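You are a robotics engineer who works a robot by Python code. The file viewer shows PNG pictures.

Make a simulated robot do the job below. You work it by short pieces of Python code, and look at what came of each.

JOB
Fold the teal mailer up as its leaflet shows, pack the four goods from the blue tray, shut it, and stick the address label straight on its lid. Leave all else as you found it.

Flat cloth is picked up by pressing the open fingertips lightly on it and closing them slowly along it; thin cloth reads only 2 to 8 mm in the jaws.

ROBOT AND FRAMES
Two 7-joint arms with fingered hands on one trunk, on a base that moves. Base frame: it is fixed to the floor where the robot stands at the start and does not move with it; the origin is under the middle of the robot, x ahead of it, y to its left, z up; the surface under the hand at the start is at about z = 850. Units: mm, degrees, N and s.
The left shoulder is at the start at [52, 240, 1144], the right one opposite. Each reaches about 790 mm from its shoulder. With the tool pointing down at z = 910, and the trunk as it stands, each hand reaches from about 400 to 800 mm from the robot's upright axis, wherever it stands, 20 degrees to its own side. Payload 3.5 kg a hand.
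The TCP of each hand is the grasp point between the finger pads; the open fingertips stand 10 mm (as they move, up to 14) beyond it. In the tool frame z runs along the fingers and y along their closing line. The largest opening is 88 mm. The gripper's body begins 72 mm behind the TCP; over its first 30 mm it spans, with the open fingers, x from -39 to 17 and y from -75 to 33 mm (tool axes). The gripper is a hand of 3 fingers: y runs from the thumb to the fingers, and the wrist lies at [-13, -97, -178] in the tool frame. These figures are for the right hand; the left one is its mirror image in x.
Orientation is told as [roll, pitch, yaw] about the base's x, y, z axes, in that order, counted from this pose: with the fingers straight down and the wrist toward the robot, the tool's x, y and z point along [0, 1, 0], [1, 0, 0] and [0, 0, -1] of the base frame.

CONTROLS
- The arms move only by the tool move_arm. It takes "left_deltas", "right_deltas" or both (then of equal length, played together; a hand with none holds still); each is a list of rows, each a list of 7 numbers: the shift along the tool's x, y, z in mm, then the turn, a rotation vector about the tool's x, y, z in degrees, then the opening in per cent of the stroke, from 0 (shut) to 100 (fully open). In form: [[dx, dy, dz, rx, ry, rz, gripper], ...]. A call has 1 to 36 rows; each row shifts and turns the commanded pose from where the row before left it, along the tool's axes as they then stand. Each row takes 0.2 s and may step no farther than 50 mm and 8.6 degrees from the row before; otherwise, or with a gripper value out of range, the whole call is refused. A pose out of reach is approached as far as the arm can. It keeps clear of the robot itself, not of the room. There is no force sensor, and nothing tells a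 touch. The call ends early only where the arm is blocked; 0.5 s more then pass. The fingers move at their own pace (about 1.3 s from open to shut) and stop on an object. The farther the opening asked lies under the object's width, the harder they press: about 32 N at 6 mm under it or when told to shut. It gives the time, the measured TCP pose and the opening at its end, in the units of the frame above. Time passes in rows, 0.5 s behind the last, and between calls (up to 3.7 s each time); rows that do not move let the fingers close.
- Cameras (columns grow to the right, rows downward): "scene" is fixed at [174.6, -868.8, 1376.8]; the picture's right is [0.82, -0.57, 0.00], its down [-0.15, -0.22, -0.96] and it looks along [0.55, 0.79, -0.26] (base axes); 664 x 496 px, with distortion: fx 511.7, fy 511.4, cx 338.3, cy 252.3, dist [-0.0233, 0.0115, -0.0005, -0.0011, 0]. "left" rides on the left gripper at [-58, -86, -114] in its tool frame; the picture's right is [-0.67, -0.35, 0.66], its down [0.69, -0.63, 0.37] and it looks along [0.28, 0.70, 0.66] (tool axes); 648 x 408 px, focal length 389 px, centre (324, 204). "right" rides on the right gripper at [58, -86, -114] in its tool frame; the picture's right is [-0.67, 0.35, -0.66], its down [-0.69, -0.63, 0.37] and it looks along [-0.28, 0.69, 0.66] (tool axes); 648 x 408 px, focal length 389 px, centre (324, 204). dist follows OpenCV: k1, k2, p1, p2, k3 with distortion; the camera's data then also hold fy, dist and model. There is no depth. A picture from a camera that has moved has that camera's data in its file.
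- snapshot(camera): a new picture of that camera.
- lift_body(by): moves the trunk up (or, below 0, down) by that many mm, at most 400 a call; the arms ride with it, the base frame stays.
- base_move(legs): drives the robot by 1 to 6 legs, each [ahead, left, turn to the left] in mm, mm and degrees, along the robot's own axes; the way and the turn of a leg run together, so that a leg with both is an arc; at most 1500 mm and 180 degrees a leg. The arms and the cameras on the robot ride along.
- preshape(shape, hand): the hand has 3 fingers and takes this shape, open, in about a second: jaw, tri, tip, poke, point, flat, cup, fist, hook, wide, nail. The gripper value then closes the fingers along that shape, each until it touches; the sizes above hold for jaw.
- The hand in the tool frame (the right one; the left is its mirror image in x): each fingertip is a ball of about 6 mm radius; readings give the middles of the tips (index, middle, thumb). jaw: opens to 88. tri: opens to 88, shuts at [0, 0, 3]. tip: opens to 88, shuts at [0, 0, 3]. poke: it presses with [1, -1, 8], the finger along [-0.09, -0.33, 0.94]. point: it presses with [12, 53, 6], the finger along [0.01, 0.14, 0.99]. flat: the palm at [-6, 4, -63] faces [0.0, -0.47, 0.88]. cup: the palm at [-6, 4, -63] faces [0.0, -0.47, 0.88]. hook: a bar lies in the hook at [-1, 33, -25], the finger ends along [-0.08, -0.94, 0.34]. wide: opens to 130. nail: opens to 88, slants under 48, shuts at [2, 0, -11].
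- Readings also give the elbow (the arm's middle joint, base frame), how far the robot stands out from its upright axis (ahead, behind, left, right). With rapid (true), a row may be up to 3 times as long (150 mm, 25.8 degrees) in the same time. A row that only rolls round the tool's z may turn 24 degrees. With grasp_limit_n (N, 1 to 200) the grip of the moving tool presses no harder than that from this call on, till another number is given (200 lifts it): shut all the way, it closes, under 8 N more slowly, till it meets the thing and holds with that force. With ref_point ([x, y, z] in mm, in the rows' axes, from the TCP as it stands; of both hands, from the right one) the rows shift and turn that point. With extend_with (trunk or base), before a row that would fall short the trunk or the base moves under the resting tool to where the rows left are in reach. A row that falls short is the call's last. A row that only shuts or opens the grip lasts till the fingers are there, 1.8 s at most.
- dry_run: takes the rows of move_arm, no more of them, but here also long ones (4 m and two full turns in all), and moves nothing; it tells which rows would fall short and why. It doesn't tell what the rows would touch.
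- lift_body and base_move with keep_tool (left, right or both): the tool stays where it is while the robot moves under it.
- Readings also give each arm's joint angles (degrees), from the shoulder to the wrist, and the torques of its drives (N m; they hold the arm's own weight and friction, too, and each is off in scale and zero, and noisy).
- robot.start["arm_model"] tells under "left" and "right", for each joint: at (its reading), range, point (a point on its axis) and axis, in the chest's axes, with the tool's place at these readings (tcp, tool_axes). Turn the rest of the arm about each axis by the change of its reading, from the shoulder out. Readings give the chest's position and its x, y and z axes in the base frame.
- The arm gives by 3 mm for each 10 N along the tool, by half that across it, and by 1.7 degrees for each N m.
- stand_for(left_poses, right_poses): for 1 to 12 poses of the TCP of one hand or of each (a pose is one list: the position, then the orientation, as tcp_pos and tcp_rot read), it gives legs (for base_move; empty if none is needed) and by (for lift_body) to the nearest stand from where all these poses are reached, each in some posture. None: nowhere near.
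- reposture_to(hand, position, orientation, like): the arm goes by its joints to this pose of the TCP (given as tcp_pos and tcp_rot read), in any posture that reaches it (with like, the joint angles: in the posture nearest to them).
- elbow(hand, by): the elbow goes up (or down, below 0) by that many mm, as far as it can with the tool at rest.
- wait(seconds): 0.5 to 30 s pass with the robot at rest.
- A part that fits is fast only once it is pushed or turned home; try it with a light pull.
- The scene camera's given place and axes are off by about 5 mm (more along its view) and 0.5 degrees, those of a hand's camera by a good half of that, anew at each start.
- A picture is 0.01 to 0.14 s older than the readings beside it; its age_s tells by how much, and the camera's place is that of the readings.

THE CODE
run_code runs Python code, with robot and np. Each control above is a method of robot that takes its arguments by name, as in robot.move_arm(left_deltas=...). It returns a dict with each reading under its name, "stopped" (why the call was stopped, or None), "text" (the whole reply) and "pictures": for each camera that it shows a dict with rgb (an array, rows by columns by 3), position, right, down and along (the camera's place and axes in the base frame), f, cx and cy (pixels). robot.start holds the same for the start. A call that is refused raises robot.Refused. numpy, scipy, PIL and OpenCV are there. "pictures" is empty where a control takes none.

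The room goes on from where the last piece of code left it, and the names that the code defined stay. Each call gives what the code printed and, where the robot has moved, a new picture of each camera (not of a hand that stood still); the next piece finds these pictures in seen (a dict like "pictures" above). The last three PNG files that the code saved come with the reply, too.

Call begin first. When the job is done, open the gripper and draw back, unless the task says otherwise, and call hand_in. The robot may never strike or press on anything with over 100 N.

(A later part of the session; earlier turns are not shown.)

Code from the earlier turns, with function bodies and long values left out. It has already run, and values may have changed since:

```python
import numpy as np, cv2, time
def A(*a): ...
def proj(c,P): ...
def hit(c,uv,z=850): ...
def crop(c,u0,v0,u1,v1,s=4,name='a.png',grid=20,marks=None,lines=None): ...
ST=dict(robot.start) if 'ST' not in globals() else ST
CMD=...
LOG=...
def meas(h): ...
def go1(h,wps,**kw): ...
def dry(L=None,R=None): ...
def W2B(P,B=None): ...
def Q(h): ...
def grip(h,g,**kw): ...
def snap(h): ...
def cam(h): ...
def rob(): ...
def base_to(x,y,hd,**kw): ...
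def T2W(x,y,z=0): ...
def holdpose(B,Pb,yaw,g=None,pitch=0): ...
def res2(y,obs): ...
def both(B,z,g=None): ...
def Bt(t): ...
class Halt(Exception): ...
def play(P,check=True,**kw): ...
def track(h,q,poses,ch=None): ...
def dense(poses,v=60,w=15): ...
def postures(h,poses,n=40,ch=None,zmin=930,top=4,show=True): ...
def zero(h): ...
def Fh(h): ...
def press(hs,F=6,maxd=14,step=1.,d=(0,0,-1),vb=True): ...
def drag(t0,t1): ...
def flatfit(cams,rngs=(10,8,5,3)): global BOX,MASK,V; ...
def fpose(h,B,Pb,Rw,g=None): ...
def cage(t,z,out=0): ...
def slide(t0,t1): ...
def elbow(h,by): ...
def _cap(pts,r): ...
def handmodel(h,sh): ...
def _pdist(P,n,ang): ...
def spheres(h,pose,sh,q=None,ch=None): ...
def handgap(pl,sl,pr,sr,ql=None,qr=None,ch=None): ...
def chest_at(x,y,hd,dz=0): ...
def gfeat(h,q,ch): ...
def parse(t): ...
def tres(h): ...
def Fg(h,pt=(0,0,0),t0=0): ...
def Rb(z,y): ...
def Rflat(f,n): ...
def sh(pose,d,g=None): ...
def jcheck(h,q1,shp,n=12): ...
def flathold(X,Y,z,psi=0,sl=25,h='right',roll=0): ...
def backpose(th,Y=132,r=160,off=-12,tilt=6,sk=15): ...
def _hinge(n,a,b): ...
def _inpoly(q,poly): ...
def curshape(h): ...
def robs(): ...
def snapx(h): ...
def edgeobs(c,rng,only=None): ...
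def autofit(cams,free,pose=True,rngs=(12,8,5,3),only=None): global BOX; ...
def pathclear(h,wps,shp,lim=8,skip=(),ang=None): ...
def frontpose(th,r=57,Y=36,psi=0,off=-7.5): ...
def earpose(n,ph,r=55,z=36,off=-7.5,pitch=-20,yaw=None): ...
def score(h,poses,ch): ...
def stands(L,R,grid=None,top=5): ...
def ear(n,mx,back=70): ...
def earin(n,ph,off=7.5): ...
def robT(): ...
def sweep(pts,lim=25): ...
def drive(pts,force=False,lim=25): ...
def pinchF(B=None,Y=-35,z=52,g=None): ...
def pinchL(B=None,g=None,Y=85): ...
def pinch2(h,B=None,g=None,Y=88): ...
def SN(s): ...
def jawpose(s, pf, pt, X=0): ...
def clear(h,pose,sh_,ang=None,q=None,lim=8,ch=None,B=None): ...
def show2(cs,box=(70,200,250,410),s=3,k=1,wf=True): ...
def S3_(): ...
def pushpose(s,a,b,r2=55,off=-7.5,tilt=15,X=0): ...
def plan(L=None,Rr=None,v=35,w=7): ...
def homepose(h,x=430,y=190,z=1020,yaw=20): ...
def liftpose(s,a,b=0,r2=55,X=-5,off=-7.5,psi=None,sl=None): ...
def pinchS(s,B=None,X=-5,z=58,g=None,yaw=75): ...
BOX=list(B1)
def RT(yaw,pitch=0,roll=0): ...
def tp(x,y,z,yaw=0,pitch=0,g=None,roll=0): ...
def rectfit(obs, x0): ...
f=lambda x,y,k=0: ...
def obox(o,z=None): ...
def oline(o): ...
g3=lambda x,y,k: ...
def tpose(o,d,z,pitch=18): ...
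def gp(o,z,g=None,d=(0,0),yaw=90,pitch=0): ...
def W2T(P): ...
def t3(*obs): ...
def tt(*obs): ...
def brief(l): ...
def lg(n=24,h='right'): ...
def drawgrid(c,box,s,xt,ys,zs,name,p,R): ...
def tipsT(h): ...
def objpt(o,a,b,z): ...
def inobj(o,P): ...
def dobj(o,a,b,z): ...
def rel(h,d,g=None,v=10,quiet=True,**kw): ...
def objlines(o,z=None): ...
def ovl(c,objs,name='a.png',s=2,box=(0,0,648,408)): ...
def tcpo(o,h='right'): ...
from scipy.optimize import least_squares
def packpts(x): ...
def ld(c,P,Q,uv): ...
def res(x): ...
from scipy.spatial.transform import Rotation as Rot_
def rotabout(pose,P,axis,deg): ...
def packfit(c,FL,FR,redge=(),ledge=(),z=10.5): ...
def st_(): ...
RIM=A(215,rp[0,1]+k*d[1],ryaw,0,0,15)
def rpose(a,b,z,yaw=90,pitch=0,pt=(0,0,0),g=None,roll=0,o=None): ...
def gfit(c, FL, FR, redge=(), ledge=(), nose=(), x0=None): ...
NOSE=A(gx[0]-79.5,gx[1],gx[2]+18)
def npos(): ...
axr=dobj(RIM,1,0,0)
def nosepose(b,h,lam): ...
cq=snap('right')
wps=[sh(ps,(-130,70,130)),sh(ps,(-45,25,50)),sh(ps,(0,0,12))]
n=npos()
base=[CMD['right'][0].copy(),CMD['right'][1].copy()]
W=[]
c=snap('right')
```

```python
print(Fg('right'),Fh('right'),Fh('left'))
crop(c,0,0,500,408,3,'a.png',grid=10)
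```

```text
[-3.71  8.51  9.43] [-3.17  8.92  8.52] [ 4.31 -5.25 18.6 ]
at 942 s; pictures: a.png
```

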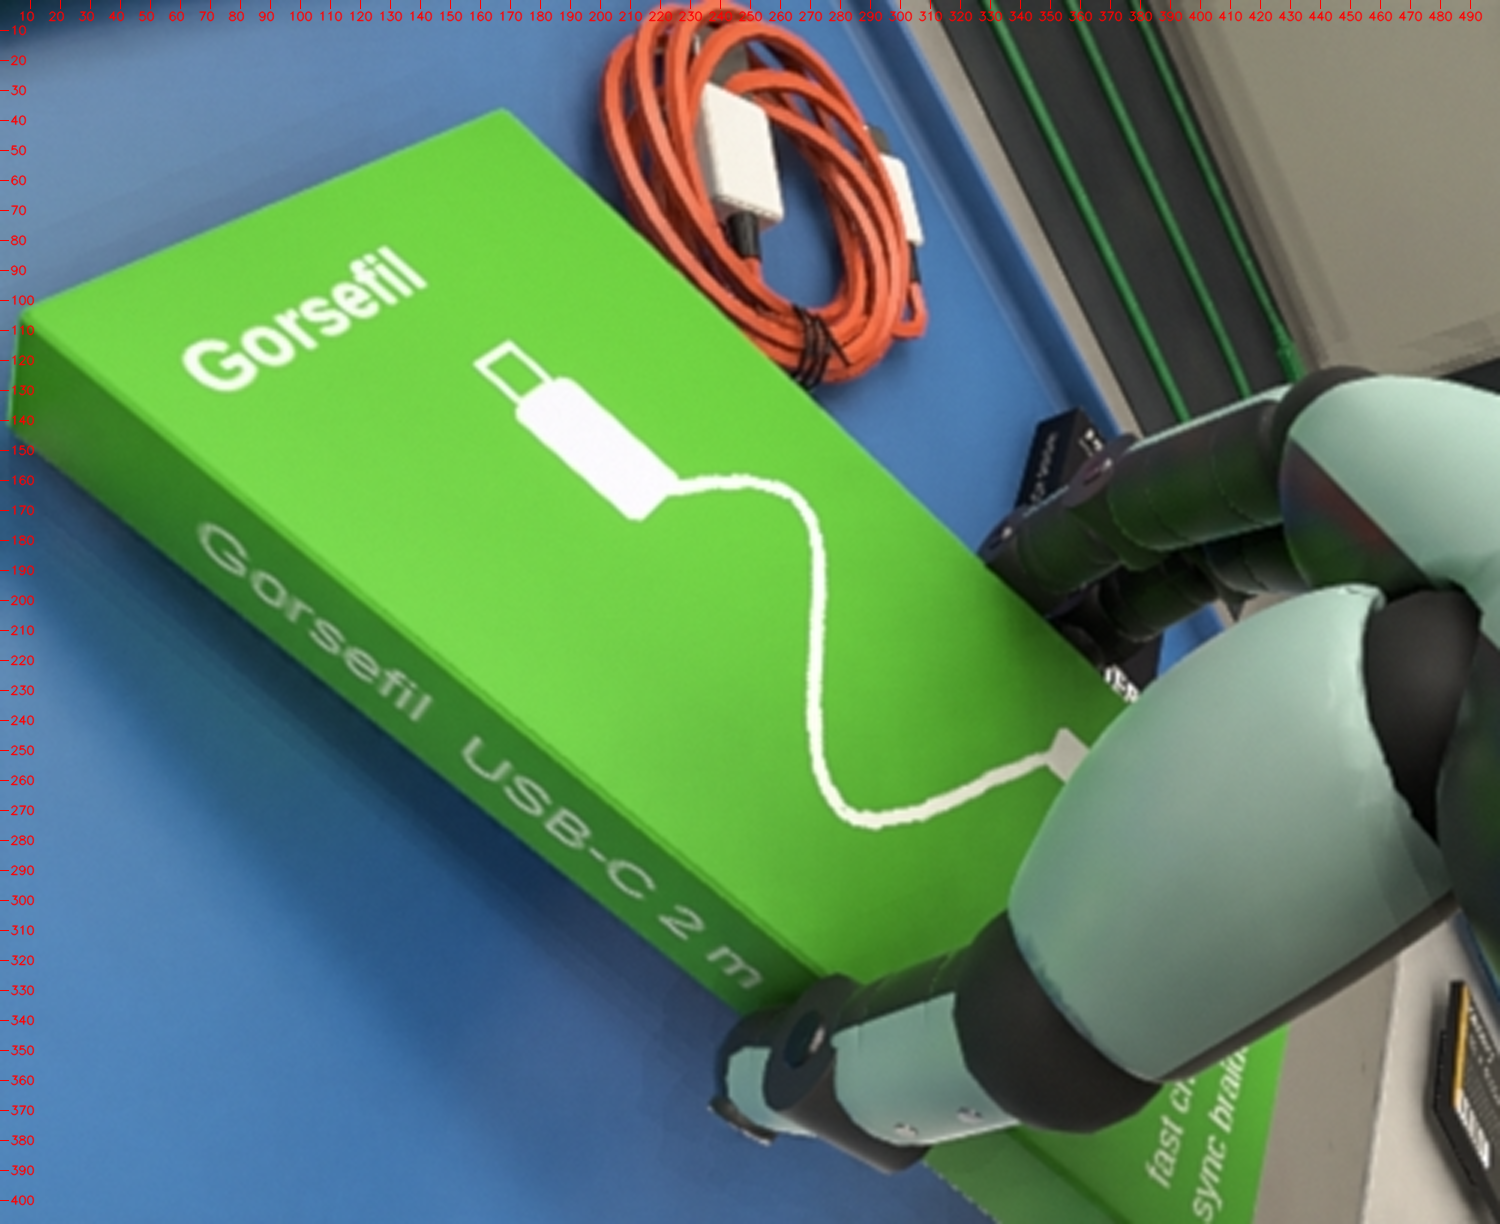

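```python
def gfit(c,FL,FR,redge=(),ledge=(),nose=(),bot=()):
    p,R=meas('right')
    def pts(x,dz=0):
        Rm=Rot_.from_rotvec(np.radians(x[3:])).as_matrix()
        return [p+R@(x[:3]+Rm@A(a,b,dz)) for a,b in [(79.5,32.9),(79.5,-32.9),(-79.5,-32.9),(-79.5,32.9)]]
    def rs(x):
        a,b,cc,d=pts(x)
        return np.r_[np.array(proj(c,a))-FL,np.array(proj(c,b))-FR,[ld(c,b,cc,u) for u in redge],[ld(c,a,d,u) for u in ledge],[ld(c,cc,d,u) for u in nose],0.3*x[1],0.05*x[3]]
    s=least_squares(rs,A(16,0,-7,0,0,0)); print(np.round(s.x,1),np.round(s.fun,1))
    print('bottom corners (tail-back,tail-front,nose-front,nose-back)',[inobj(RIM,W2T(q)).round(1) for q in pts(s.x,18)])
    return s.x
gx3=gfit(c,(167.5,36),(7,104),[(272,322),(380,408)],[(326,185),(378,237)],[(429,342),(418,408)])
print('coil plug',inobj(RIM,W2T(hit(c,(260,72),868))), 'rear rim',[inobj(RIM,W2T(hit(c,uv,865))).round(1) for uv in [(302,0),(378,142)]])
print('before', inobj(RIM,W2T(hit(cq,(302,0),865))))
```

```text
[21.8  1.4 -6.8  2.8 -4.7  1.9] [-0.2 -0.3  0.1  0.2  0.9 -0.9 -1.1  0.8 -0.1 -0.1  0.4  0.1]
bottom corners (tail-back,tail-front,nose-front,nose-back) [array([ 61.1, 216.1,   4.1]), array([ -4.7, 219.2,   5.3]), array([-10.8,  67.5,  52.7]), array([54.9, 64.5, 51.5])]
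coil plug [103.82 188.76  18.  ] rear rim [array([190. , 204.7,  15. ]), array([185.2,  94.9,  15. ])]
before [225.01 255.65  15.  ]
at 942 s; pictures: none, as the robot has not moved
```

```python
Pt=np.array(T2W(*objpt(RIM,28,217,4)))
for i in range(4):
    w=rotabout(CMD['right'],Pt,axr,-1.3); w[0]=w[0]+dobj(RIM,0.5,-1.8,0)
    go1('right',[w],quiet=True); F=Fg('right'); print(npos(),F,np.linalg.norm(F[1:]),ST['right_width'])
    if np.linalg.norm(F[1:])<7: break
c=snap('right')
```

```text
[25.58 59.51 48.99] [-2.83  8.03  9.19] 12.20797205930202 60.3
[26.6  58.72 51.93] [-3.39  6.14  8.28] 10.306643707056134 60.4
[27.54 56.65 56.35] [-2.73  3.67  5.45] 6.575494593085235 60.2
at 944 s; pictures: scene, right
```

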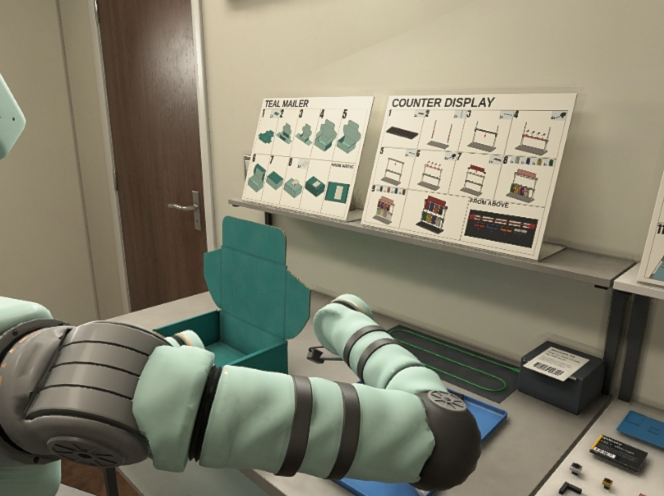

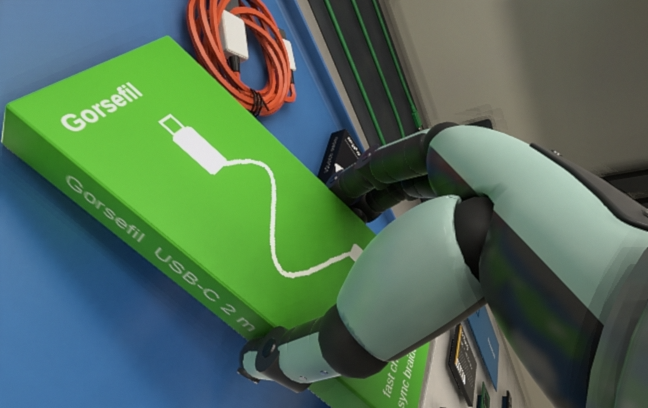

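```python
def lflat(a,b,z,psi,sl,roll=0):
    Pb=W2B(np.array(T2W(*objpt(RIM,a,b,z))),BOX); return flathold(Pb[0],Pb[1],z,psi,sl,'left',roll)
def ltips(ps): return inobj(RIM,np.array([W2T(ps[0]+ps[1]@np.array(f)) for f in FLT0]))
FLT0=[[-34.2,86.5,-22.5]]
p_,R_=meas('left'); 
for l in LOG[::-1]:
    d=dict(x.split(': ',1) for x in l.split('\n') if ': ' in x)
    if d['time']=='921.3': FLT0=eval(d['left_fingertips']); break
print(FLT0)
lw=[lflat(-88,226,32,-35,38),lflat(-85,150,24,-42,30),lflat(-62,75,17,-45,28),lflat(-42,42,16,-45,28)]
for w in lw: print(ltips(w).round(0).tolist(),handgap(w,'flat',CMD['right'],70),clear('left',w,'flat',lim=14))
print(dry(lw,None))
```

```text
[[-10.2, 82.2, -22.7], [9.1, 89.0, -16.1], [-33.5, 47.8, -39.0]]
[[-106.0, 216.0, 39.0], [-88.0, 226.0, 32.0], [-147.0, 221.0, 56.0]] (73, 'middle', 'cam') ['thumb-tray 18', 'index-tray -6', 'middle-tray -6']
[[-104.0, 143.0, 30.0], [-85.0, 150.0, 24.0], [-146.0, 154.0, 42.0]] (63, 'palm', 'cam') ['thumb-tray 4', 'index-tray -6', 'middle-tray -6']
[[-82.0, 69.0, 23.0], [-62.0, 75.0, 17.0], [-123.0, 83.0, 33.0]] (38, 'wrist', 'cam') ['index-table 13', 'middle-table 10', 'thumb-tray -7', 'index-tray -7', 'middle-tray -7', 'palm-tray 10']
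[[-62.0, 36.0, 22.0], [-42.0, 42.0, 16.0], [-103.0, 50.0, 32.0]] (29, 'wrist', 'cam') ['index-table 12', 'middle-table 9', 'thumb-tray -7', 'index-tray -7', 'middle-tray -7', 'palm-tray 9']
left hand would fall short: row 4 (row 4: the arm would meet the robot's body; short by 28.0 mm and 0.0 degrees; no clear posture reaches the last pose from here; it does with the base 0.0 mm ahead and -100.0 to the left; it does with the tool turned by [-17.0, -25.0, 0.0] degrees about the base axes; with extend_with the robot looks for a place from which the rows are in reach)
left fingertips at the last pose, as now bent (base frame): [[631.0, -401.0, 869.0], [649.0, -391.0, 866.0], [589.0, -402.0, 882.0]]
at 944 s; pictures: scene
```

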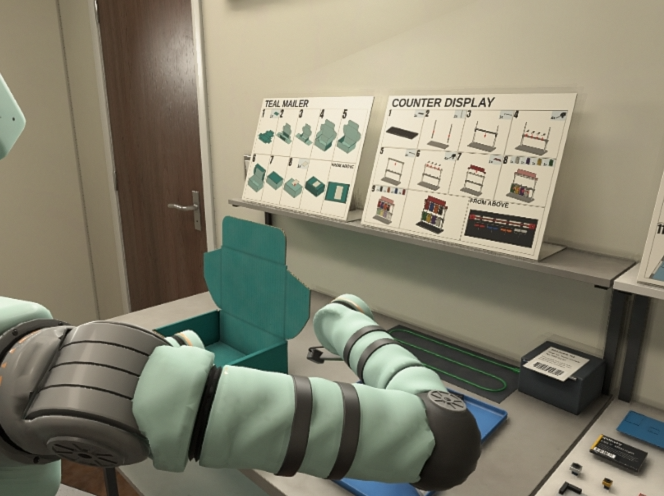

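```python
for a,b in [(-50,42),(-62,42)]:
  for psi,sl in [(-45,22),(-35,22),(-25,22),(-35,28),(-25,28),(-15,25)]:
    lw=[lflat(-88,226,32,-35,38),lflat(-90,150,24,(psi-35)/2,30),lflat(a-22,b+36,17,psi,sl),lflat(a,b,16,psi,sl)]
    w=lw[-1]; print(a,b,psi,sl,ltips(w).round(0).tolist(),handgap(w,'flat',CMD['right'],70),[x for x in clear('left',w,'flat',lim=14) if not x.startswith(('index','middle'))],dry(lw,None)[:110].replace('\n',' '))
```

```text
-50 42 -45 22 [[-70.0, 36.0, 21.0], [-50.0, 42.0, 16.0], [-112.0, 51.0, 28.0]] (46, 'wrist', 'cam') ['thumb-tray -10', 'palm-tray 0', 'wrist-tray 10'] left hand would fall short: row 4 (row 4: the arm would meet the robot's body; short by 17.0 mm and 0.0 degree
-50 42 -35 22 [[-69.0, 33.0, 21.0], [-50.0, 42.0, 16.0], [-112.0, 40.0, 28.0]] (70, 'wrist', 'cam') ['thumb-tray -10', 'palm-tray 0'] left hand would fall short: row 4 (row 4: the arm would meet the robot's body; short by 30.0 mm and 0.0 degree
-50 42 -25 22 [[-67.0, 30.0, 21.0], [-50.0, 42.0, 16.0], [-111.0, 29.0, 28.0]] (76, 'middle', 'thumb') ['thumb-tray -10', 'palm-tray 0'] left hand would fall short: row 3, 4 (row 3: the arm would meet the robot's body; short by 14.0 mm and 1.0 deg
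-50 42 -35 28 [[-68.0, 33.0, 22.0], [-50.0, 42.0, 16.0], [-111.0, 39.0, 32.0]] (60, 'wrist', 'cam') ['thumb-tray -7', 'palm-tray 9'] left hand would fall short: row 4 (row 4: the arm would meet the robot's body; short by 37.0 mm and 0.0 degree
-50 42 -25 28 [[-67.0, 30.0, 22.0], [-50.0, 42.0, 16.0], [-110.0, 28.0, 32.0]] (75, 'middle', 'thumb') ['thumb-tray -7', 'palm-tray 9'] left hand would fall short: row 3, 4 (row 3: the arm would meet the robot's body; short by 16.0 mm and 1.0 deg
-50 42 -15 25 [[-64.0, 27.0, 21.0], [-50.0, 42.0, 16.0], [-107.0, 18.0, 30.0]] (77, 'middle', 'thumb') ['thumb-tray -8', 'palm-tray 5'] left hand would fall short: row 3, 4 (row 3: the arm would meet the robot's body; short by 43.0 mm and 5.0 deg
-62 42 -45 22 [[-82.0, 36.0, 21.0], [-62.0, 42.0, 16.0], [-124.0, 51.0, 28.0]] (55, 'wrist', 'cam') ['thumb-tray -10', 'palm-tray 0', 'wrist-tray 16'] left hand would fall short: row 4 (row 4: the arm would meet the robot's body; short by 13.0 mm and 0.0 degree
-62 42 -35 22 [[-81.0, 33.0, 21.0], [-62.0, 42.0, 16.0], [-124.0, 40.0, 28.0]] (80, 'wrist', 'cam') ['thumb-tray -9', 'palm-tray 0'] left hand would fall short: row 4 (row 4: the arm would meet the robot's body; short by 27.0 mm and 0.0 degree
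-62 42 -25 22 [[-79.0, 30.0, 21.0], [-62.0, 42.0, 16.0], [-123.0, 29.0, 28.0]] (83, 'middle', 'thumb') ['thumb-tray -8', 'palm-tray 0'] left hand would fall short: row 3, 4 (row 3: the arm would meet the robot's body; short by 10.0 mm and 1.0 deg
-62 42 -35 28 [[-80.0, 33.0, 22.0], [-62.0, 42.0, 16.0], [-123.0, 39.0, 32.0]] (70, 'wrist', 'cam') ['thumb-tray -7', 'palm-tray 9'] left hand would fall short: row 4 (row 4: the arm would meet the robot's body; short by 35.0 mm and 0.0 degree
-62 42 -25 28 [[-79.0, 30.0, 22.0], [-62.0, 42.0, 16.0], [-122.0, 28.0, 32.0]] (83, 'middle', 'thumb') ['thumb-tray -7', 'palm-tray 9'] left hand would fall short: row 3, 4 (row 3: the arm would meet the robot's body; short by 14.0 mm and 1.0 deg
-62 42 -15 25 [[-76.0, 27.0, 21.0], [-62.0, 42.0, 16.0], [-119.0, 18.0, 30.0]] (83, 'middle', 'thumb') ['thumb-tray -8', 'palm-tray 5'] left hand would fall short: row 3, 4 (row 3: the arm would meet the robot's body; short by 41.0 mm and 5.0 deg
at 944 s; pictures: scene
```

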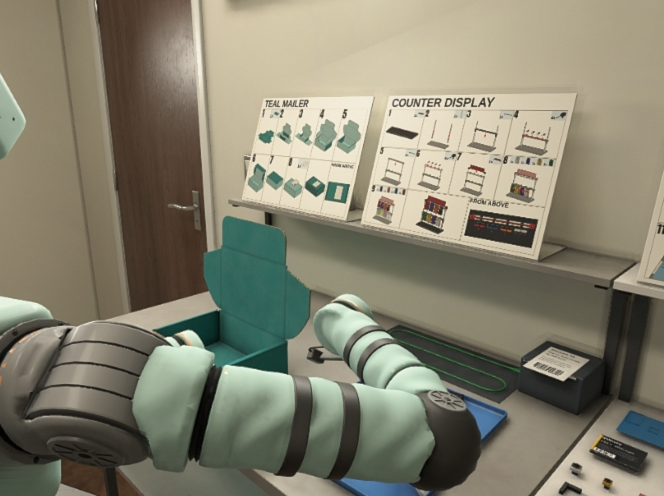

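```python
for a,b in [(-60,44),(-72,44)]:
  for psi,sl,ro in [(-52,24,0),(-58,24,0),(-64,24,0),(-55,28,0),(-62,28,0),(-55,26,-15),(-55,26,15)]:
    lw=[lflat(-88,226,32,-35,38),lflat(-92,150,24,(psi-35)/2,30),lflat(a-18,b+36,17,psi,sl,ro),lflat(a,b,16,psi,sl,ro)]
    w=lw[-1]; print(a,b,psi,sl,ro,ltips(w).round(0).tolist(),[handgap(x,'flat',CMD['right'],70) for x in lw[2:]],[x for x in clear('left',w,'flat',lim=14) if not x.startswith(('index','middle'))],dry(lw,None)[:110].replace('\n',' ').replace('left hand would fall short',''))
```

```text
-60 44 -52 24 0 [[-81.0, 41.0, 21.0], [-60.0, 44.0, 16.0], [-120.0, 60.0, 29.0]] [(46, 'wrist', 'cam'), (33, 'wrist', 'cam')] ['thumb-tray -8', 'palm-tray 3', 'wrist-tray 14'] : row 4 (row 4: the arm would meet the robot's body; short by 10.0 mm and 0.0 degree
-60 44 -58 24 0 [[-81.0, 43.0, 21.0], [-60.0, 44.0, 16.0], [-118.0, 66.0, 29.0]] [(34, 'wrist', 'cam'), (18, 'wrist', 'cam')] ['thumb-tray -8', 'palm-tray 3', 'wrist-tray 11'] : row 4 (row 4: the arm would meet the robot's body; short by 14.0 mm and 0.0 degree
-60 44 -64 24 0 [[-81.0, 45.0, 21.0], [-60.0, 44.0, 16.0], [-115.0, 72.0, 29.0]] [(23, 'wrist', 'cam'), (3, 'wrist', 'cam')] ['thumb-tray -8', 'palm-tray 3', 'wrist-tray 11'] : row 4 (row 4: the arm would meet the robot's body; short by 23.0 mm and 0.0 degree
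-60 44 -55 28 0 [[-81.0, 41.0, 22.0], [-60.0, 44.0, 16.0], [-119.0, 62.0, 32.0]] [(32, 'wrist', 'cam'), (18, 'wrist', 'cam')] ['thumb-tray -7', 'palm-tray 9'] : row 4 (row 4: the arm would meet the robot's body; short by 17.0 mm and 0.0 degree
-60 44 -62 28 0 [[-81.0, 44.0, 22.0], [-60.0, 44.0, 16.0], [-116.0, 69.0, 32.0]] [(17, 'wrist', 'cam'), (-1, 'wrist', 'cam')] ['thumb-tray -7', 'palm-tray 9'] : row 4 (row 4: the arm would meet the robot's body; short by 23.0 mm and 0.0 degree
-60 44 -55 26 -15 [[-79.0, 40.0, 26.0], [-60.0, 44.0, 16.0], [-117.0, 58.0, 41.0]] [(37, 'wrist', 'cam'), (21, 'wrist', 'cam')] ['thumb-tray -3', 'palm-tray 7', 'wrist-tray 17'] : row 4 (row 4: the arm would meet the robot's body; short by 17.0 mm and 0.0 degree
-60 44 -55 26 15 [[-81.0, 44.0, 17.0], [-60.0, 44.0, 16.0], [-118.0, 68.0, 21.0]] [(35, 'wrist', 'cam'), (22, 'wrist', 'cam')] ['thumb-table 11', 'thumb-tray -10', 'palm-tray 2', 'wrist-tray 18'] : row 4 (row 4: the arm would meet the robot's body; short by 11.0 mm and 0.0 degree
-72 44 -52 24 0 [[-93.0, 41.0, 21.0], [-72.0, 44.0, 16.0], [-132.0, 60.0, 29.0]] [(57, 'wrist', 'cam'), (42, 'wrist', 'cam')] ['thumb-tray -8', 'palm-tray 3', 'wrist-tray 17'] : row 4 (row 4: the arm would meet the robot's body; short by 5.0 mm and 0.0 degrees
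-72 44 -58 24 0 [[-93.0, 43.0, 21.0], [-72.0, 44.0, 16.0], [-130.0, 66.0, 29.0]] [(44, 'wrist', 'cam'), (28, 'wrist', 'cam')] ['thumb-tray -8', 'palm-tray 3', 'wrist-tray 12'] : row 4 (row 4: the arm would meet the robot's body; short by 6.0 mm and 0.0 degrees
-72 44 -64 24 0 [[-93.0, 45.0, 21.0], [-72.0, 44.0, 16.0], [-127.0, 72.0, 29.0]] [(32, 'wrist', 'cam'), (13, 'wrist', 'cam')] ['thumb-tray -8', 'palm-tray 3', 'wrist-tray 11'] : row 4 (row 4: the arm would meet the robot's body; short by 14.0 mm and 0.0 degree
-72 44 -55 28 0 [[-93.0, 41.0, 22.0], [-72.0, 44.0, 16.0], [-131.0, 62.0, 32.0]] [(43, 'wrist', 'cam'), (28, 'wrist', 'cam')] ['thumb-tray -7', 'palm-tray 9'] : row 4 (row 4: the arm would meet the robot's body; short by 10.0 mm and 0.0 degree
-72 44 -62 28 0 [[-93.0, 44.0, 22.0], [-72.0, 44.0, 16.0], [-128.0, 69.0, 32.0]] [(28, 'wrist', 'cam'), (10, 'wrist', 'cam')] ['thumb-tray -7', 'palm-tray 9'] : row 4 (row 4: the arm would meet the robot's body; short by 15.0 mm and 0.0 degree
-72 44 -55 26 -15 [[-91.0, 40.0, 26.0], [-72.0, 44.0, 16.0], [-129.0, 58.0, 41.0]] [(48, 'wrist', 'cam'), (32, 'wrist', 'cam')] ['thumb-tray -3', 'palm-tray 7'] : row 4 (row 4: the arm would meet the robot's body; short by 9.0 mm and 0.0 degrees
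-72 44 -55 26 15 [[-93.0, 44.0, 17.0], [-72.0, 44.0, 16.0], [-130.0, 68.0, 21.0]] [(46, 'wrist', 'cam'), (31, 'wrist', 'cam')] ['thumb-table 11', 'thumb-tray -10', 'palm-tray 2'] : row 4 (row 4: the arm would meet the robot's body; short by 4.0 mm and 0.0 degrees
at 944 s; pictures: scene
```

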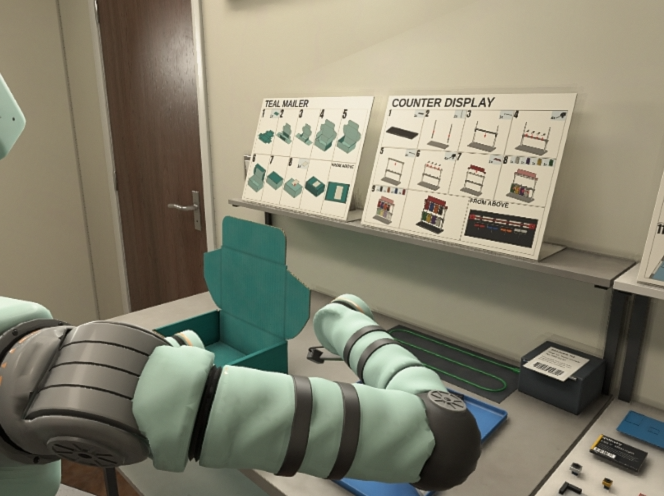

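```python
for a,b,z in [(-62,50,34),(-68,48,34)]:
  for psi,sl,ro in [(-45,15,10),(-50,15,10),(-50,10,10),(-55,12,15),(-50,20,10)]:
    lw=[lflat(-88,226,34,-35,38),lflat(-92,150,34,(psi-35)/2,25,ro/2),lflat(a-18,b+36,z,psi,sl,ro),lflat(a,b,z,psi,sl,ro)]
    w=lw[-1]; print(a,b,psi,sl,ro,ltips(w).round(0).tolist(),[handgap(x,'flat',CMD['right'],70) for x in lw[2:]],[x for x in clear('left',w,'flat',lim=14) if not x.startswith(('index','middle'))],dry(lw,None)[:110].replace('\n',' ').replace('left hand would fall short',''))
```

```text
-62 50 -45 15 10 [[-83.0, 45.0, 34.0], [-62.0, 50.0, 34.0], [-124.0, 62.0, 33.0]] [(66, 'middle', 'thumb'), (57, 'wrist', 'cam')] ['thumb-tray -10', 'palm-tray 6', 'wrist-tray 17'] every row is in reach left fingertips at the last pose, as now bent (base frame): [[608.0, -398.0, 882.0], [62
-62 50 -50 15 10 [[-83.0, 47.0, 34.0], [-62.0, 50.0, 34.0], [-123.0, 68.0, 33.0]] [(66, 'middle', 'thumb'), (45, 'wrist', 'cam')] ['thumb-tray -10', 'palm-tray 6', 'wrist-tray 8'] every row is in reach left fingertips at the last pose, as now bent (base frame): [[608.0, -397.0, 882.0], [62
-62 50 -50 10 10 [[-83.0, 47.0, 34.0], [-62.0, 50.0, 34.0], [-123.0, 67.0, 29.0]] [(66, 'middle', 'thumb'), (56, 'wrist', 'cam')] ['thumb-tray -14', 'palm-tray -2', 'wrist-tray -2'] every row is in reach left fingertips at the last pose, as now bent (base frame): [[608.0, -397.0, 881.0], [62
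-62 50 -55 12 15 [[-83.0, 50.0, 32.0], [-62.0, 50.0, 34.0], [-120.0, 74.0, 27.0]] [(62, 'wrist', 'cam'), (40, 'wrist', 'cam')] ['thumb-tray -14', 'palm-tray -0', 'wrist-tray -7'] every row is in reach left fingertips at the last pose, as now bent (base frame): [[607.0, -394.0, 880.0], [62
-62 50 -50 20 10 [[-83.0, 47.0, 35.0], [-62.0, 50.0, 34.0], [-123.0, 68.0, 37.0]] [(56, 'wrist', 'cam'), (35, 'wrist', 'cam')] ['thumb-tray -7', 'palm-tray 13'] every row is in reach left fingertips at the last pose, as now bent (base frame): [[608.0, -397.0, 883.0], [62
-68 48 -45 15 10 [[-89.0, 43.0, 34.0], [-68.0, 48.0, 34.0], [-130.0, 60.0, 33.0]] [(73, 'middle', 'thumb'), (62, 'wrist', 'cam')] ['thumb-tray -8', 'palm-tray 6'] every row is in reach left fingertips at the last pose, as now bent (base frame): [[603.0, -402.0, 882.0], [62
-68 48 -50 15 10 [[-89.0, 45.0, 34.0], [-68.0, 48.0, 34.0], [-129.0, 66.0, 33.0]] [(70, 'wrist', 'cam'), (50, 'wrist', 'cam')] ['thumb-tray -10', 'palm-tray 6', 'wrist-tray 11'] every row is in reach left fingertips at the last pose, as now bent (base frame): [[603.0, -400.0, 882.0], [62
-68 48 -50 10 10 [[-89.0, 45.0, 34.0], [-68.0, 48.0, 34.0], [-129.0, 65.0, 29.0]] [(73, 'middle', 'thumb'), (61, 'wrist', 'cam')] ['thumb-tray -14', 'palm-tray -2', 'wrist-tray -1'] every row is in reach left fingertips at the last pose, as now bent (base frame): [[603.0, -400.0, 881.0], [62
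-68 48 -55 12 15 [[-89.0, 48.0, 32.0], [-68.0, 48.0, 34.0], [-126.0, 72.0, 27.0]] [(67, 'wrist', 'cam'), (44, 'wrist', 'cam')] ['thumb-tray -14', 'palm-tray -0', 'wrist-tray -2'] every row is in reach left fingertips at the last pose, as now bent (base frame): [[602.0, -398.0, 880.0], [62
-68 48 -50 20 10 [[-89.0, 45.0, 35.0], [-68.0, 48.0, 34.0], [-129.0, 66.0, 37.0]] [(61, 'wrist', 'cam'), (41, 'wrist', 'cam')] ['thumb-tray -7', 'palm-tray 13'] every row is in reach left fingertips at the last pose, as now bent (base frame): [[603.0, -400.0, 883.0], [62
at 944 s; pictures: scene
```

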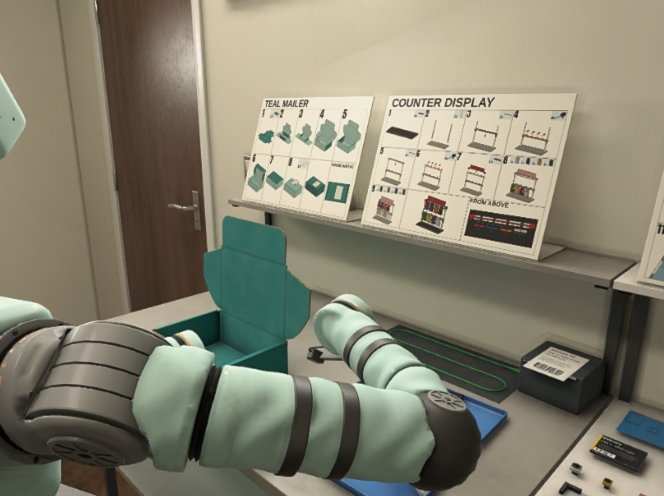

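```python
lw=[lflat(-88,226,34,-35,38),lflat(-92,150,34,-40,25,5),lflat(-76,96,34,-45,18,10),lflat(-53,52,35,-45,18,10)]
print(dry(lw,None)[:100],[handgap(x,'flat',CMD['right'],70) for x in lw],ltips(lw[-1]).round(0))
rel('left',A(0,0,9),v=5); print(Fg('right'),Fh('left'))
rel('left',A(0,0,9),v=5); print(Fg('right'),Fh('left'))
go1('left',lw[:3],v=25,quiet=True); print(Fg('right'),inobj(RIM,tipsT('left')))
cl=snap('left'); crop(cl,0,0,648,408,2,'a.png')
```

```text
every row is in reach
left fingertips at the last pose, as now bent (base frame): [[616.0, -394.0, 8 [(71, 'middle', 'cam'), (69, 'palm', 'cam'), (59, 'middle', 'thumb'), (42, 'wrist', 'cam')] [[ -74.   47.   36.]
 [ -53.   52.   35.]
 [-115.   64.   37.]]
[-2.45  3.78  5.39] [ 5.   -4.74 14.34]
[-3.34  3.24  6.02] [ 3.97 -2.07  6.67]
[ 0.5  -0.07 -0.48] [[ -95.22   94.9    33.54]
 [ -74.62   95.7    35.32]
 [-137.19  109.37   36.05]]
at 948 s; pictures: scene, right, left, a.png
```

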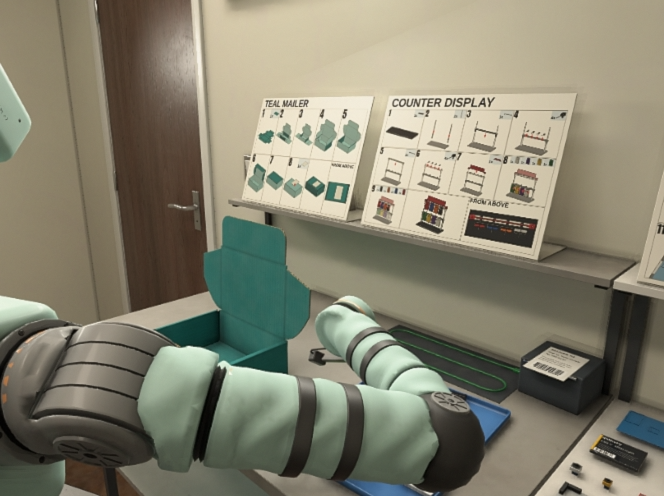

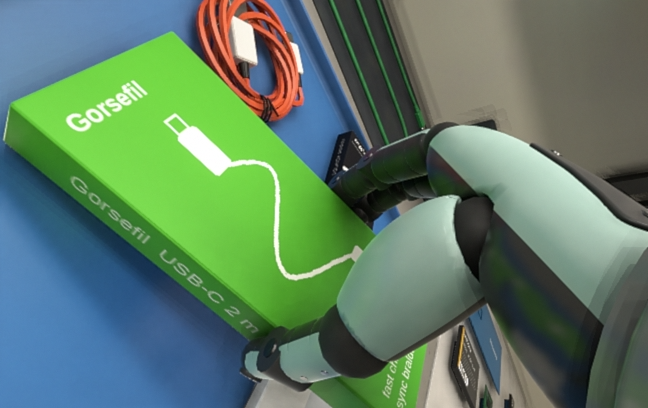

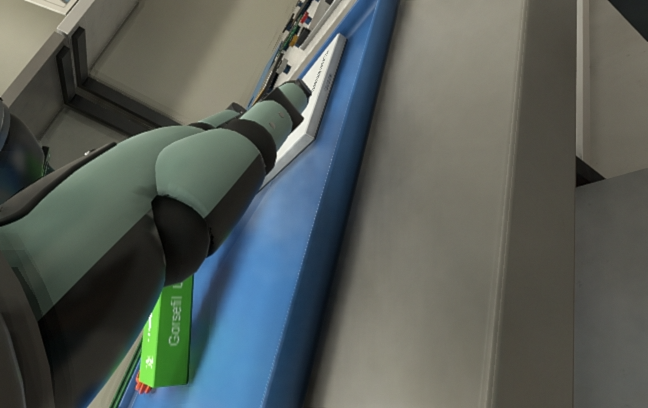

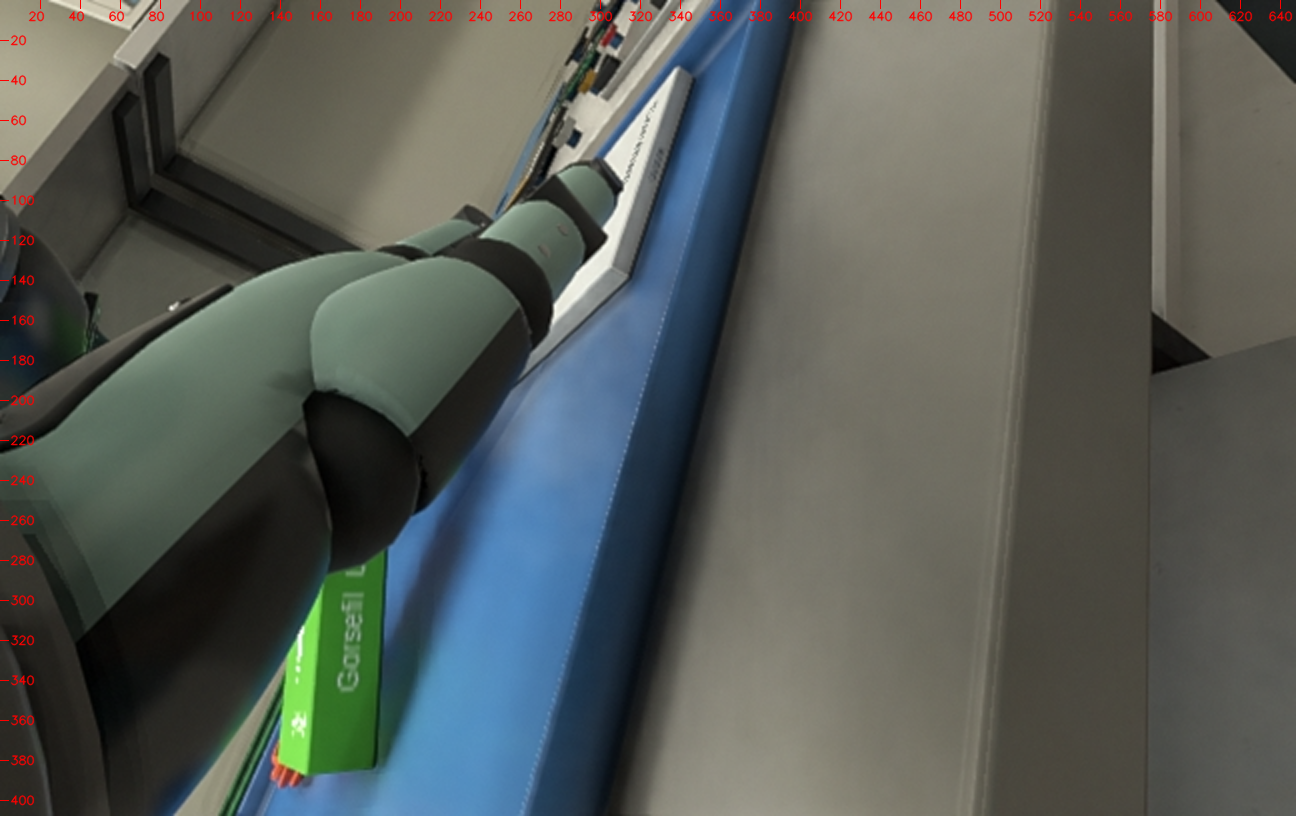

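```python
go1('left',[lflat(-92,150,40,-40,25,5),lflat(-130,240,70,-35,38),lflat(-200,300,110,-35,38)],v=30,quiet=True)
c=snap('right')
print('coil plug',inobj(RIM,W2T(hit(c,(256,66),868))))
print('pack FL', inobj(RIM,W2T(hit(cl,(315,138),860.4))),inobj(RIM,W2T(hit(cl,(339,33),860.4))))
crop(c,0,0,648,408,2,'a.png')
```

```text
coil plug [105.47 181.44  18.  ]
pack FL [-104.44   90.41   10.4 ] [-87.1  -14.39  10.4 ]
at 950 s; pictures: scene, left, a.png
```

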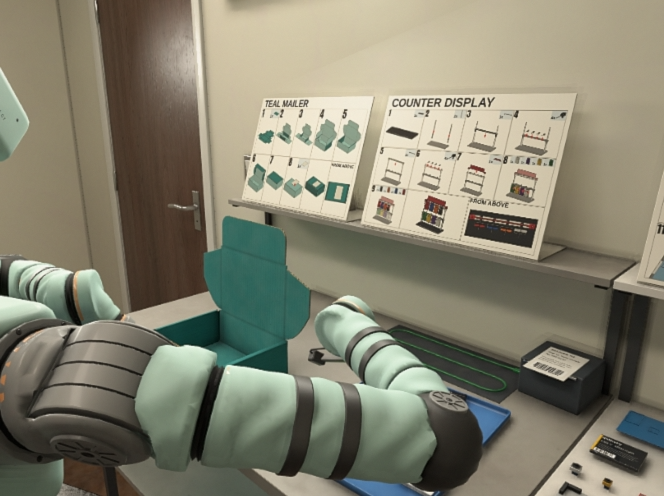

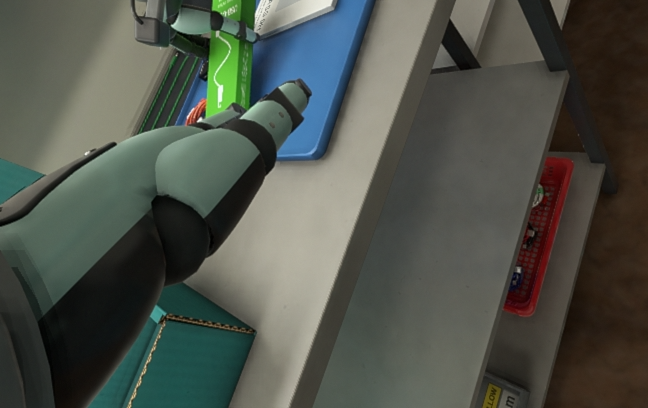

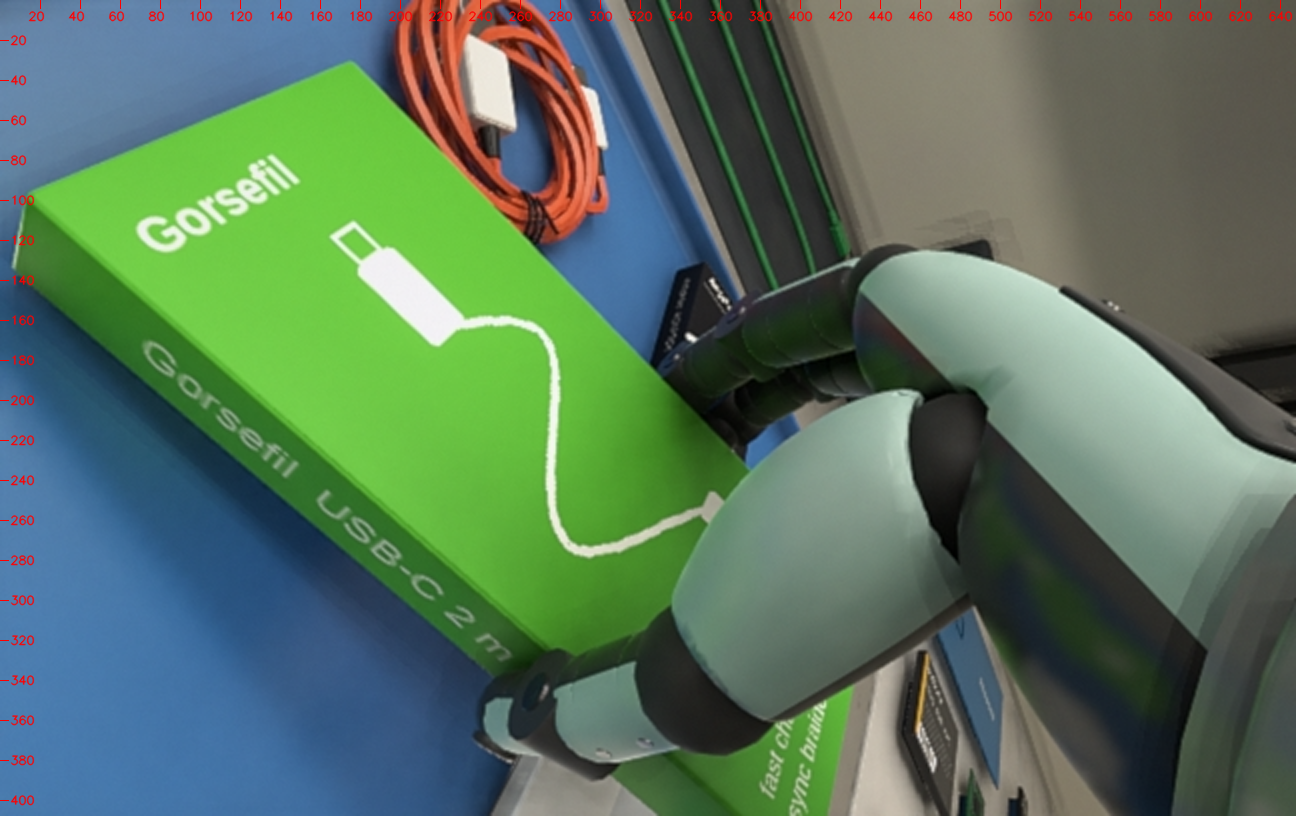

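```python
print([inobj(RIM,W2T(hit(c,uv,860.4))).round(1) for uv in [(273,379),(262,407)]],[inobj(RIM,W2T(hit(c,uv,854))).round(1) for uv in [(259,377),(246,407)]])
gx3=gfit(c,(176,30.5),(14.5,96),[(277,324),(385,408)],[(331,186),(374,232)],[(426,343),(414,408)])
cl=cam('left')
print('tray FL',inobj(RIM,W2T(hit(cl,(320,160),862))),'left rim',inobj(RIM,W2T(hit(cl,(280,158),865))),'pack',[inobj(RIM,W2T(hit(cl,uv,860.4))).round(1) for uv in [(331,6),(258,35)]])
```

```text
[array([ 5.8, 71.2, 10.4]), array([-6.5, 70.3, 10.4])] [array([ 4.9, 73.6,  4. ]), array([-8.5, 72.8,  4. ])]
[20.   3.2 -8.8  2.6 -2.9  2. ] [-1.9 -0.8  0.8  0.5  3.  -3.3 -0.9  1.1 -0.2 -0.4  1.   0.1]
bottom corners (tail-back,tail-front,nose-front,nose-back) [array([ 66. , 205. ,   4.3]), array([  0.3, 207.8,   5.1]), array([-5.5, 58.3, 58.8]), array([60.3, 55.5, 58. ])]
tray FL [-146.36  258.14   12.  ] left rim [-96.19 254.95  15.  ] pack [array([-90.5,  79.7,  10.4]), array([41.4, 72.1, 10.4])]
at 950 s; pictures: none, as the robot has not moved
```

```python
def gpose(gx,a,b,z,yaw=0,lam=0,roll=0,pt=(-79.5,0,18),g=None):
    # hand pose that puts the green box point pt (box frame: x toward tail, z down) at rim-frame (a,b,z)
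    Rm=Rot_.from_rotvec(np.radians(gx[3:])).as_matrix()
    Rg=RT(RIM[2]+yaw,0,0)
    ea=Rg[:,1]; Rg=Rot_.from_rotvec(np.radians(-lam)*ea).as_matrix()@Rg
    Rg=Rot_.from_rotvec(np.radians(roll)*Rg[:,0]).as_matrix()@Rg
    R=Rg@Rm.T
    return [np.array(T2W(*objpt(RIM,a,b,z)))-R@(gx[:3]+Rm@np.array(pt,float)),R,g]
go1('right',[gpose(gx3,26,75,50,-3,12),gpose(gx3,25,79,16,-3,2),gpose(gx3,25,79,5,-3,0)],v=12,quiet=True)
print(Fg('right'))
grip('right',88,grasp_limit_n=40)
go1('right',[[CMD['right'][0]+A(0,0,50),None,None],rpose(-60,70,150,25,0)],v=30,quiet=True)
c=snap('right'); crop(c,0,0,648,408,2,'a.png')
```

```text
[-0.38  0.24  3.09]
at 955 s; pictures: scene, right, a.png
```

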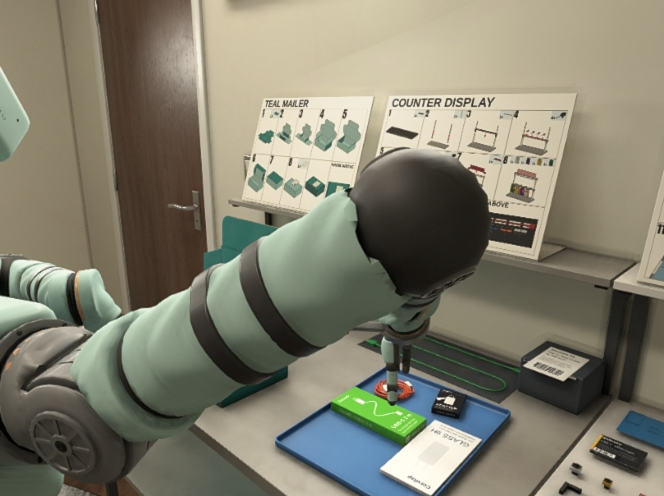

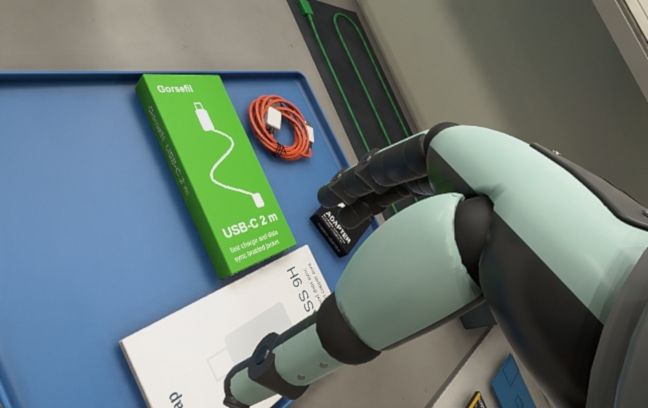

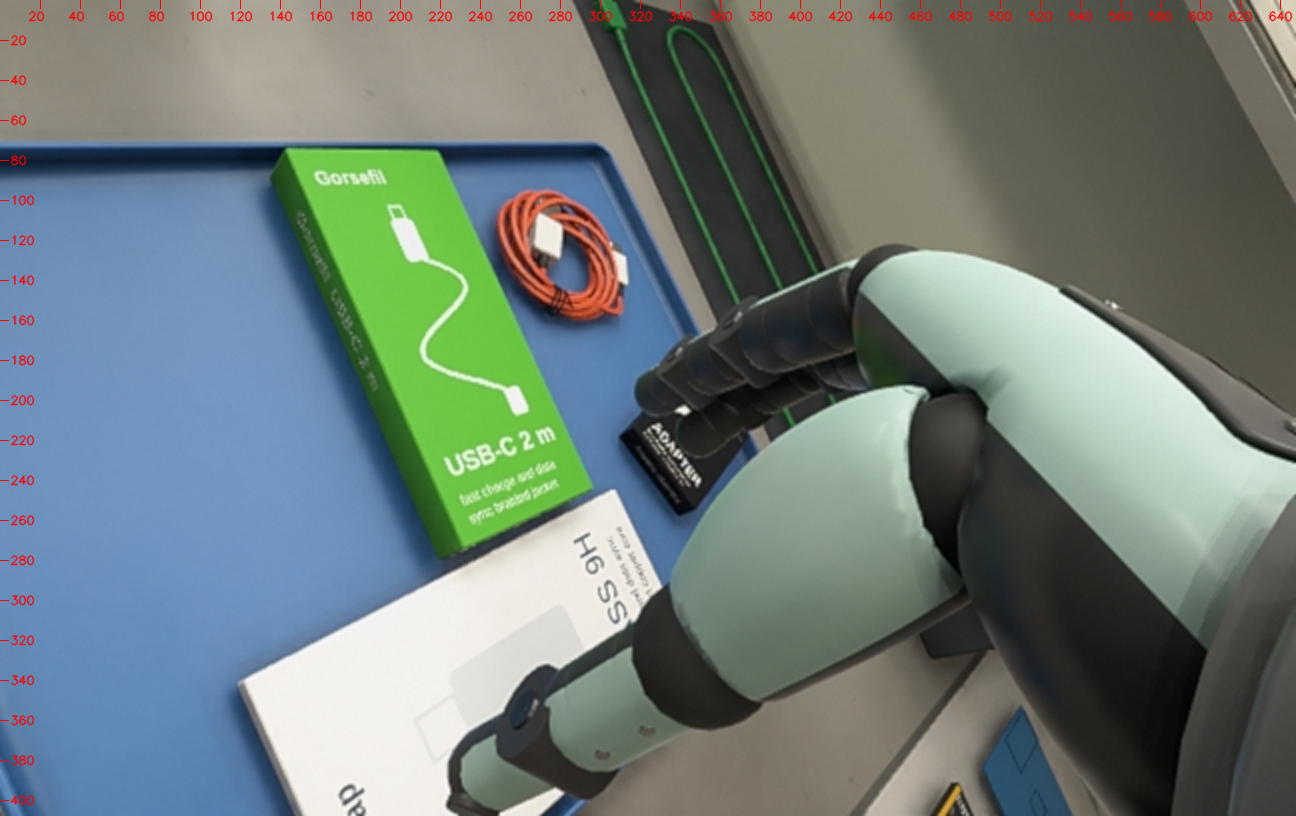

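```python
pk=np.array([W2T(hit(c,uv,860.4)) for uv in [(121,340),(307,245)]]); d=pk[1]-pk[0]; yw=np.degrees(np.arctan2(d[1],d[0])); print(pk,yw,np.linalg.norm(d))
lr=np.array([W2T(hit(c,uv,865)) for uv in [(0,72),(295,73)]]); d2=lr[1]-lr[0]; print(lr,np.degrees(np.arctan2(d2[1],d2[0])))
g4=np.array([W2T(hit(c,uv,872)) for uv in [(143.5,74),(220,75),(296,244),(232,274)]])
print('tray BL corner',W2T(hit(c,(302,73),863)),' original ~(371,-687), FL ~(58,-715)')
mid=pk.mean(0); o=A(mid[0],mid[1],yw)
RIM=A(*objpt(o,0,-90,0)[:2],yw,0,0,15); print(RIM)
print(inobj(RIM,g4),inobj(RIM,lr))
cs_=cam('scene'); print([W2T(hit(cs_,uv,863)).round(0) for uv in [(276,440),(511,413),(412,367)]])
```

```text
[[ 121.21 -885.36   10.4 ]
 [ 284.59 -874.59   10.4 ]] 3.771584443562667 163.7369047789982
[[ 107.83 -714.61   15.  ]
 [ 364.14 -698.24   15.  ]] 3.6554401749534864
tray BL corner [ 378.3  -695.95   13.  ]  original ~(371,-687), FL ~(58,-715)
[ 208.82 -969.78    3.77    0.      0.     15.  ]
[[ -1.98 255.1   22.  ]
 [ 65.94 254.01  22.  ]
 [ 60.08  95.08  22.  ]
 [ -6.05  96.    22.  ]] [[-83.98 261.26  15.  ]
 [172.85 260.74  15.  ]]
[array([  56., -720.,   13.]), array([ 392., -959.,   13.]), array([ 408., -733.,   13.])]
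at 955 s; pictures: none, as the robot has not moved
```

```python
GR2=A(*objpt(RIM,29.5,175,0)[:2],RIM[2]-1.8-90,159,66,22)   # object x toward the nose
go1('right',[rpose(10,140,90,10,-0.8,g=92),gp(GR2,38,92,(24,0),90,-0.8)],v=30,quiet=True)
t=tcpo(GR2); print(t); rel('right',dobj(GR2,24-t[0],-t[1],15-t[2]),v=7)
t=tcpo(GR2); print(t,inobj(GR2,tipsT('right')))
grip('right',60,grasp_limit_n=30); print(ST['right_width'])
Pb=W2B(np.array(T2W(*objpt(RIM,-58,228,4))),BOX)
lp=lflat(-58,228,10.5,-38,36)
print(handgap(lp,'flat',CMD['right'],70),clear('left',lp,'flat',lim=14))
go1('left',[lflat(-130,270,60,-38,36),lflat(-58,228,17,-38,36)],v=30,quiet=True)
zero('left')
for i in range(12):
    rel('left',A(0,0,-3.5),v=5); F=Fh('left')
    if F[2]>15: break
print(F,inobj(RIM,tipsT('left')))
c=snap('right'); crop(c,0,0,500,408,3,'a.png',grid=10)
```

```text
[21.79 -5.49 35.8 ]
[25.22  3.67 18.5 ] [[ 20.33  48.01  14.74]
 [ 34.43  48.92  15.9 ]
 [ 25.4  -42.09  15.16]]
65.9
(72, 'palm', 'cam') ['index-table 7', 'middle-table 4', 'thumb-tray -7', 'index-tray -7', 'middle-tray -7', 'palm-tray 13']
[ 4.95 -1.19 19.3 ] [[ -75.76  220.09    7.32]
 [ -57.13  227.31    6.47]
 [-118.38  225.73   21.82]]
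at 968 s; pictures: scene, right, left, a.png
```

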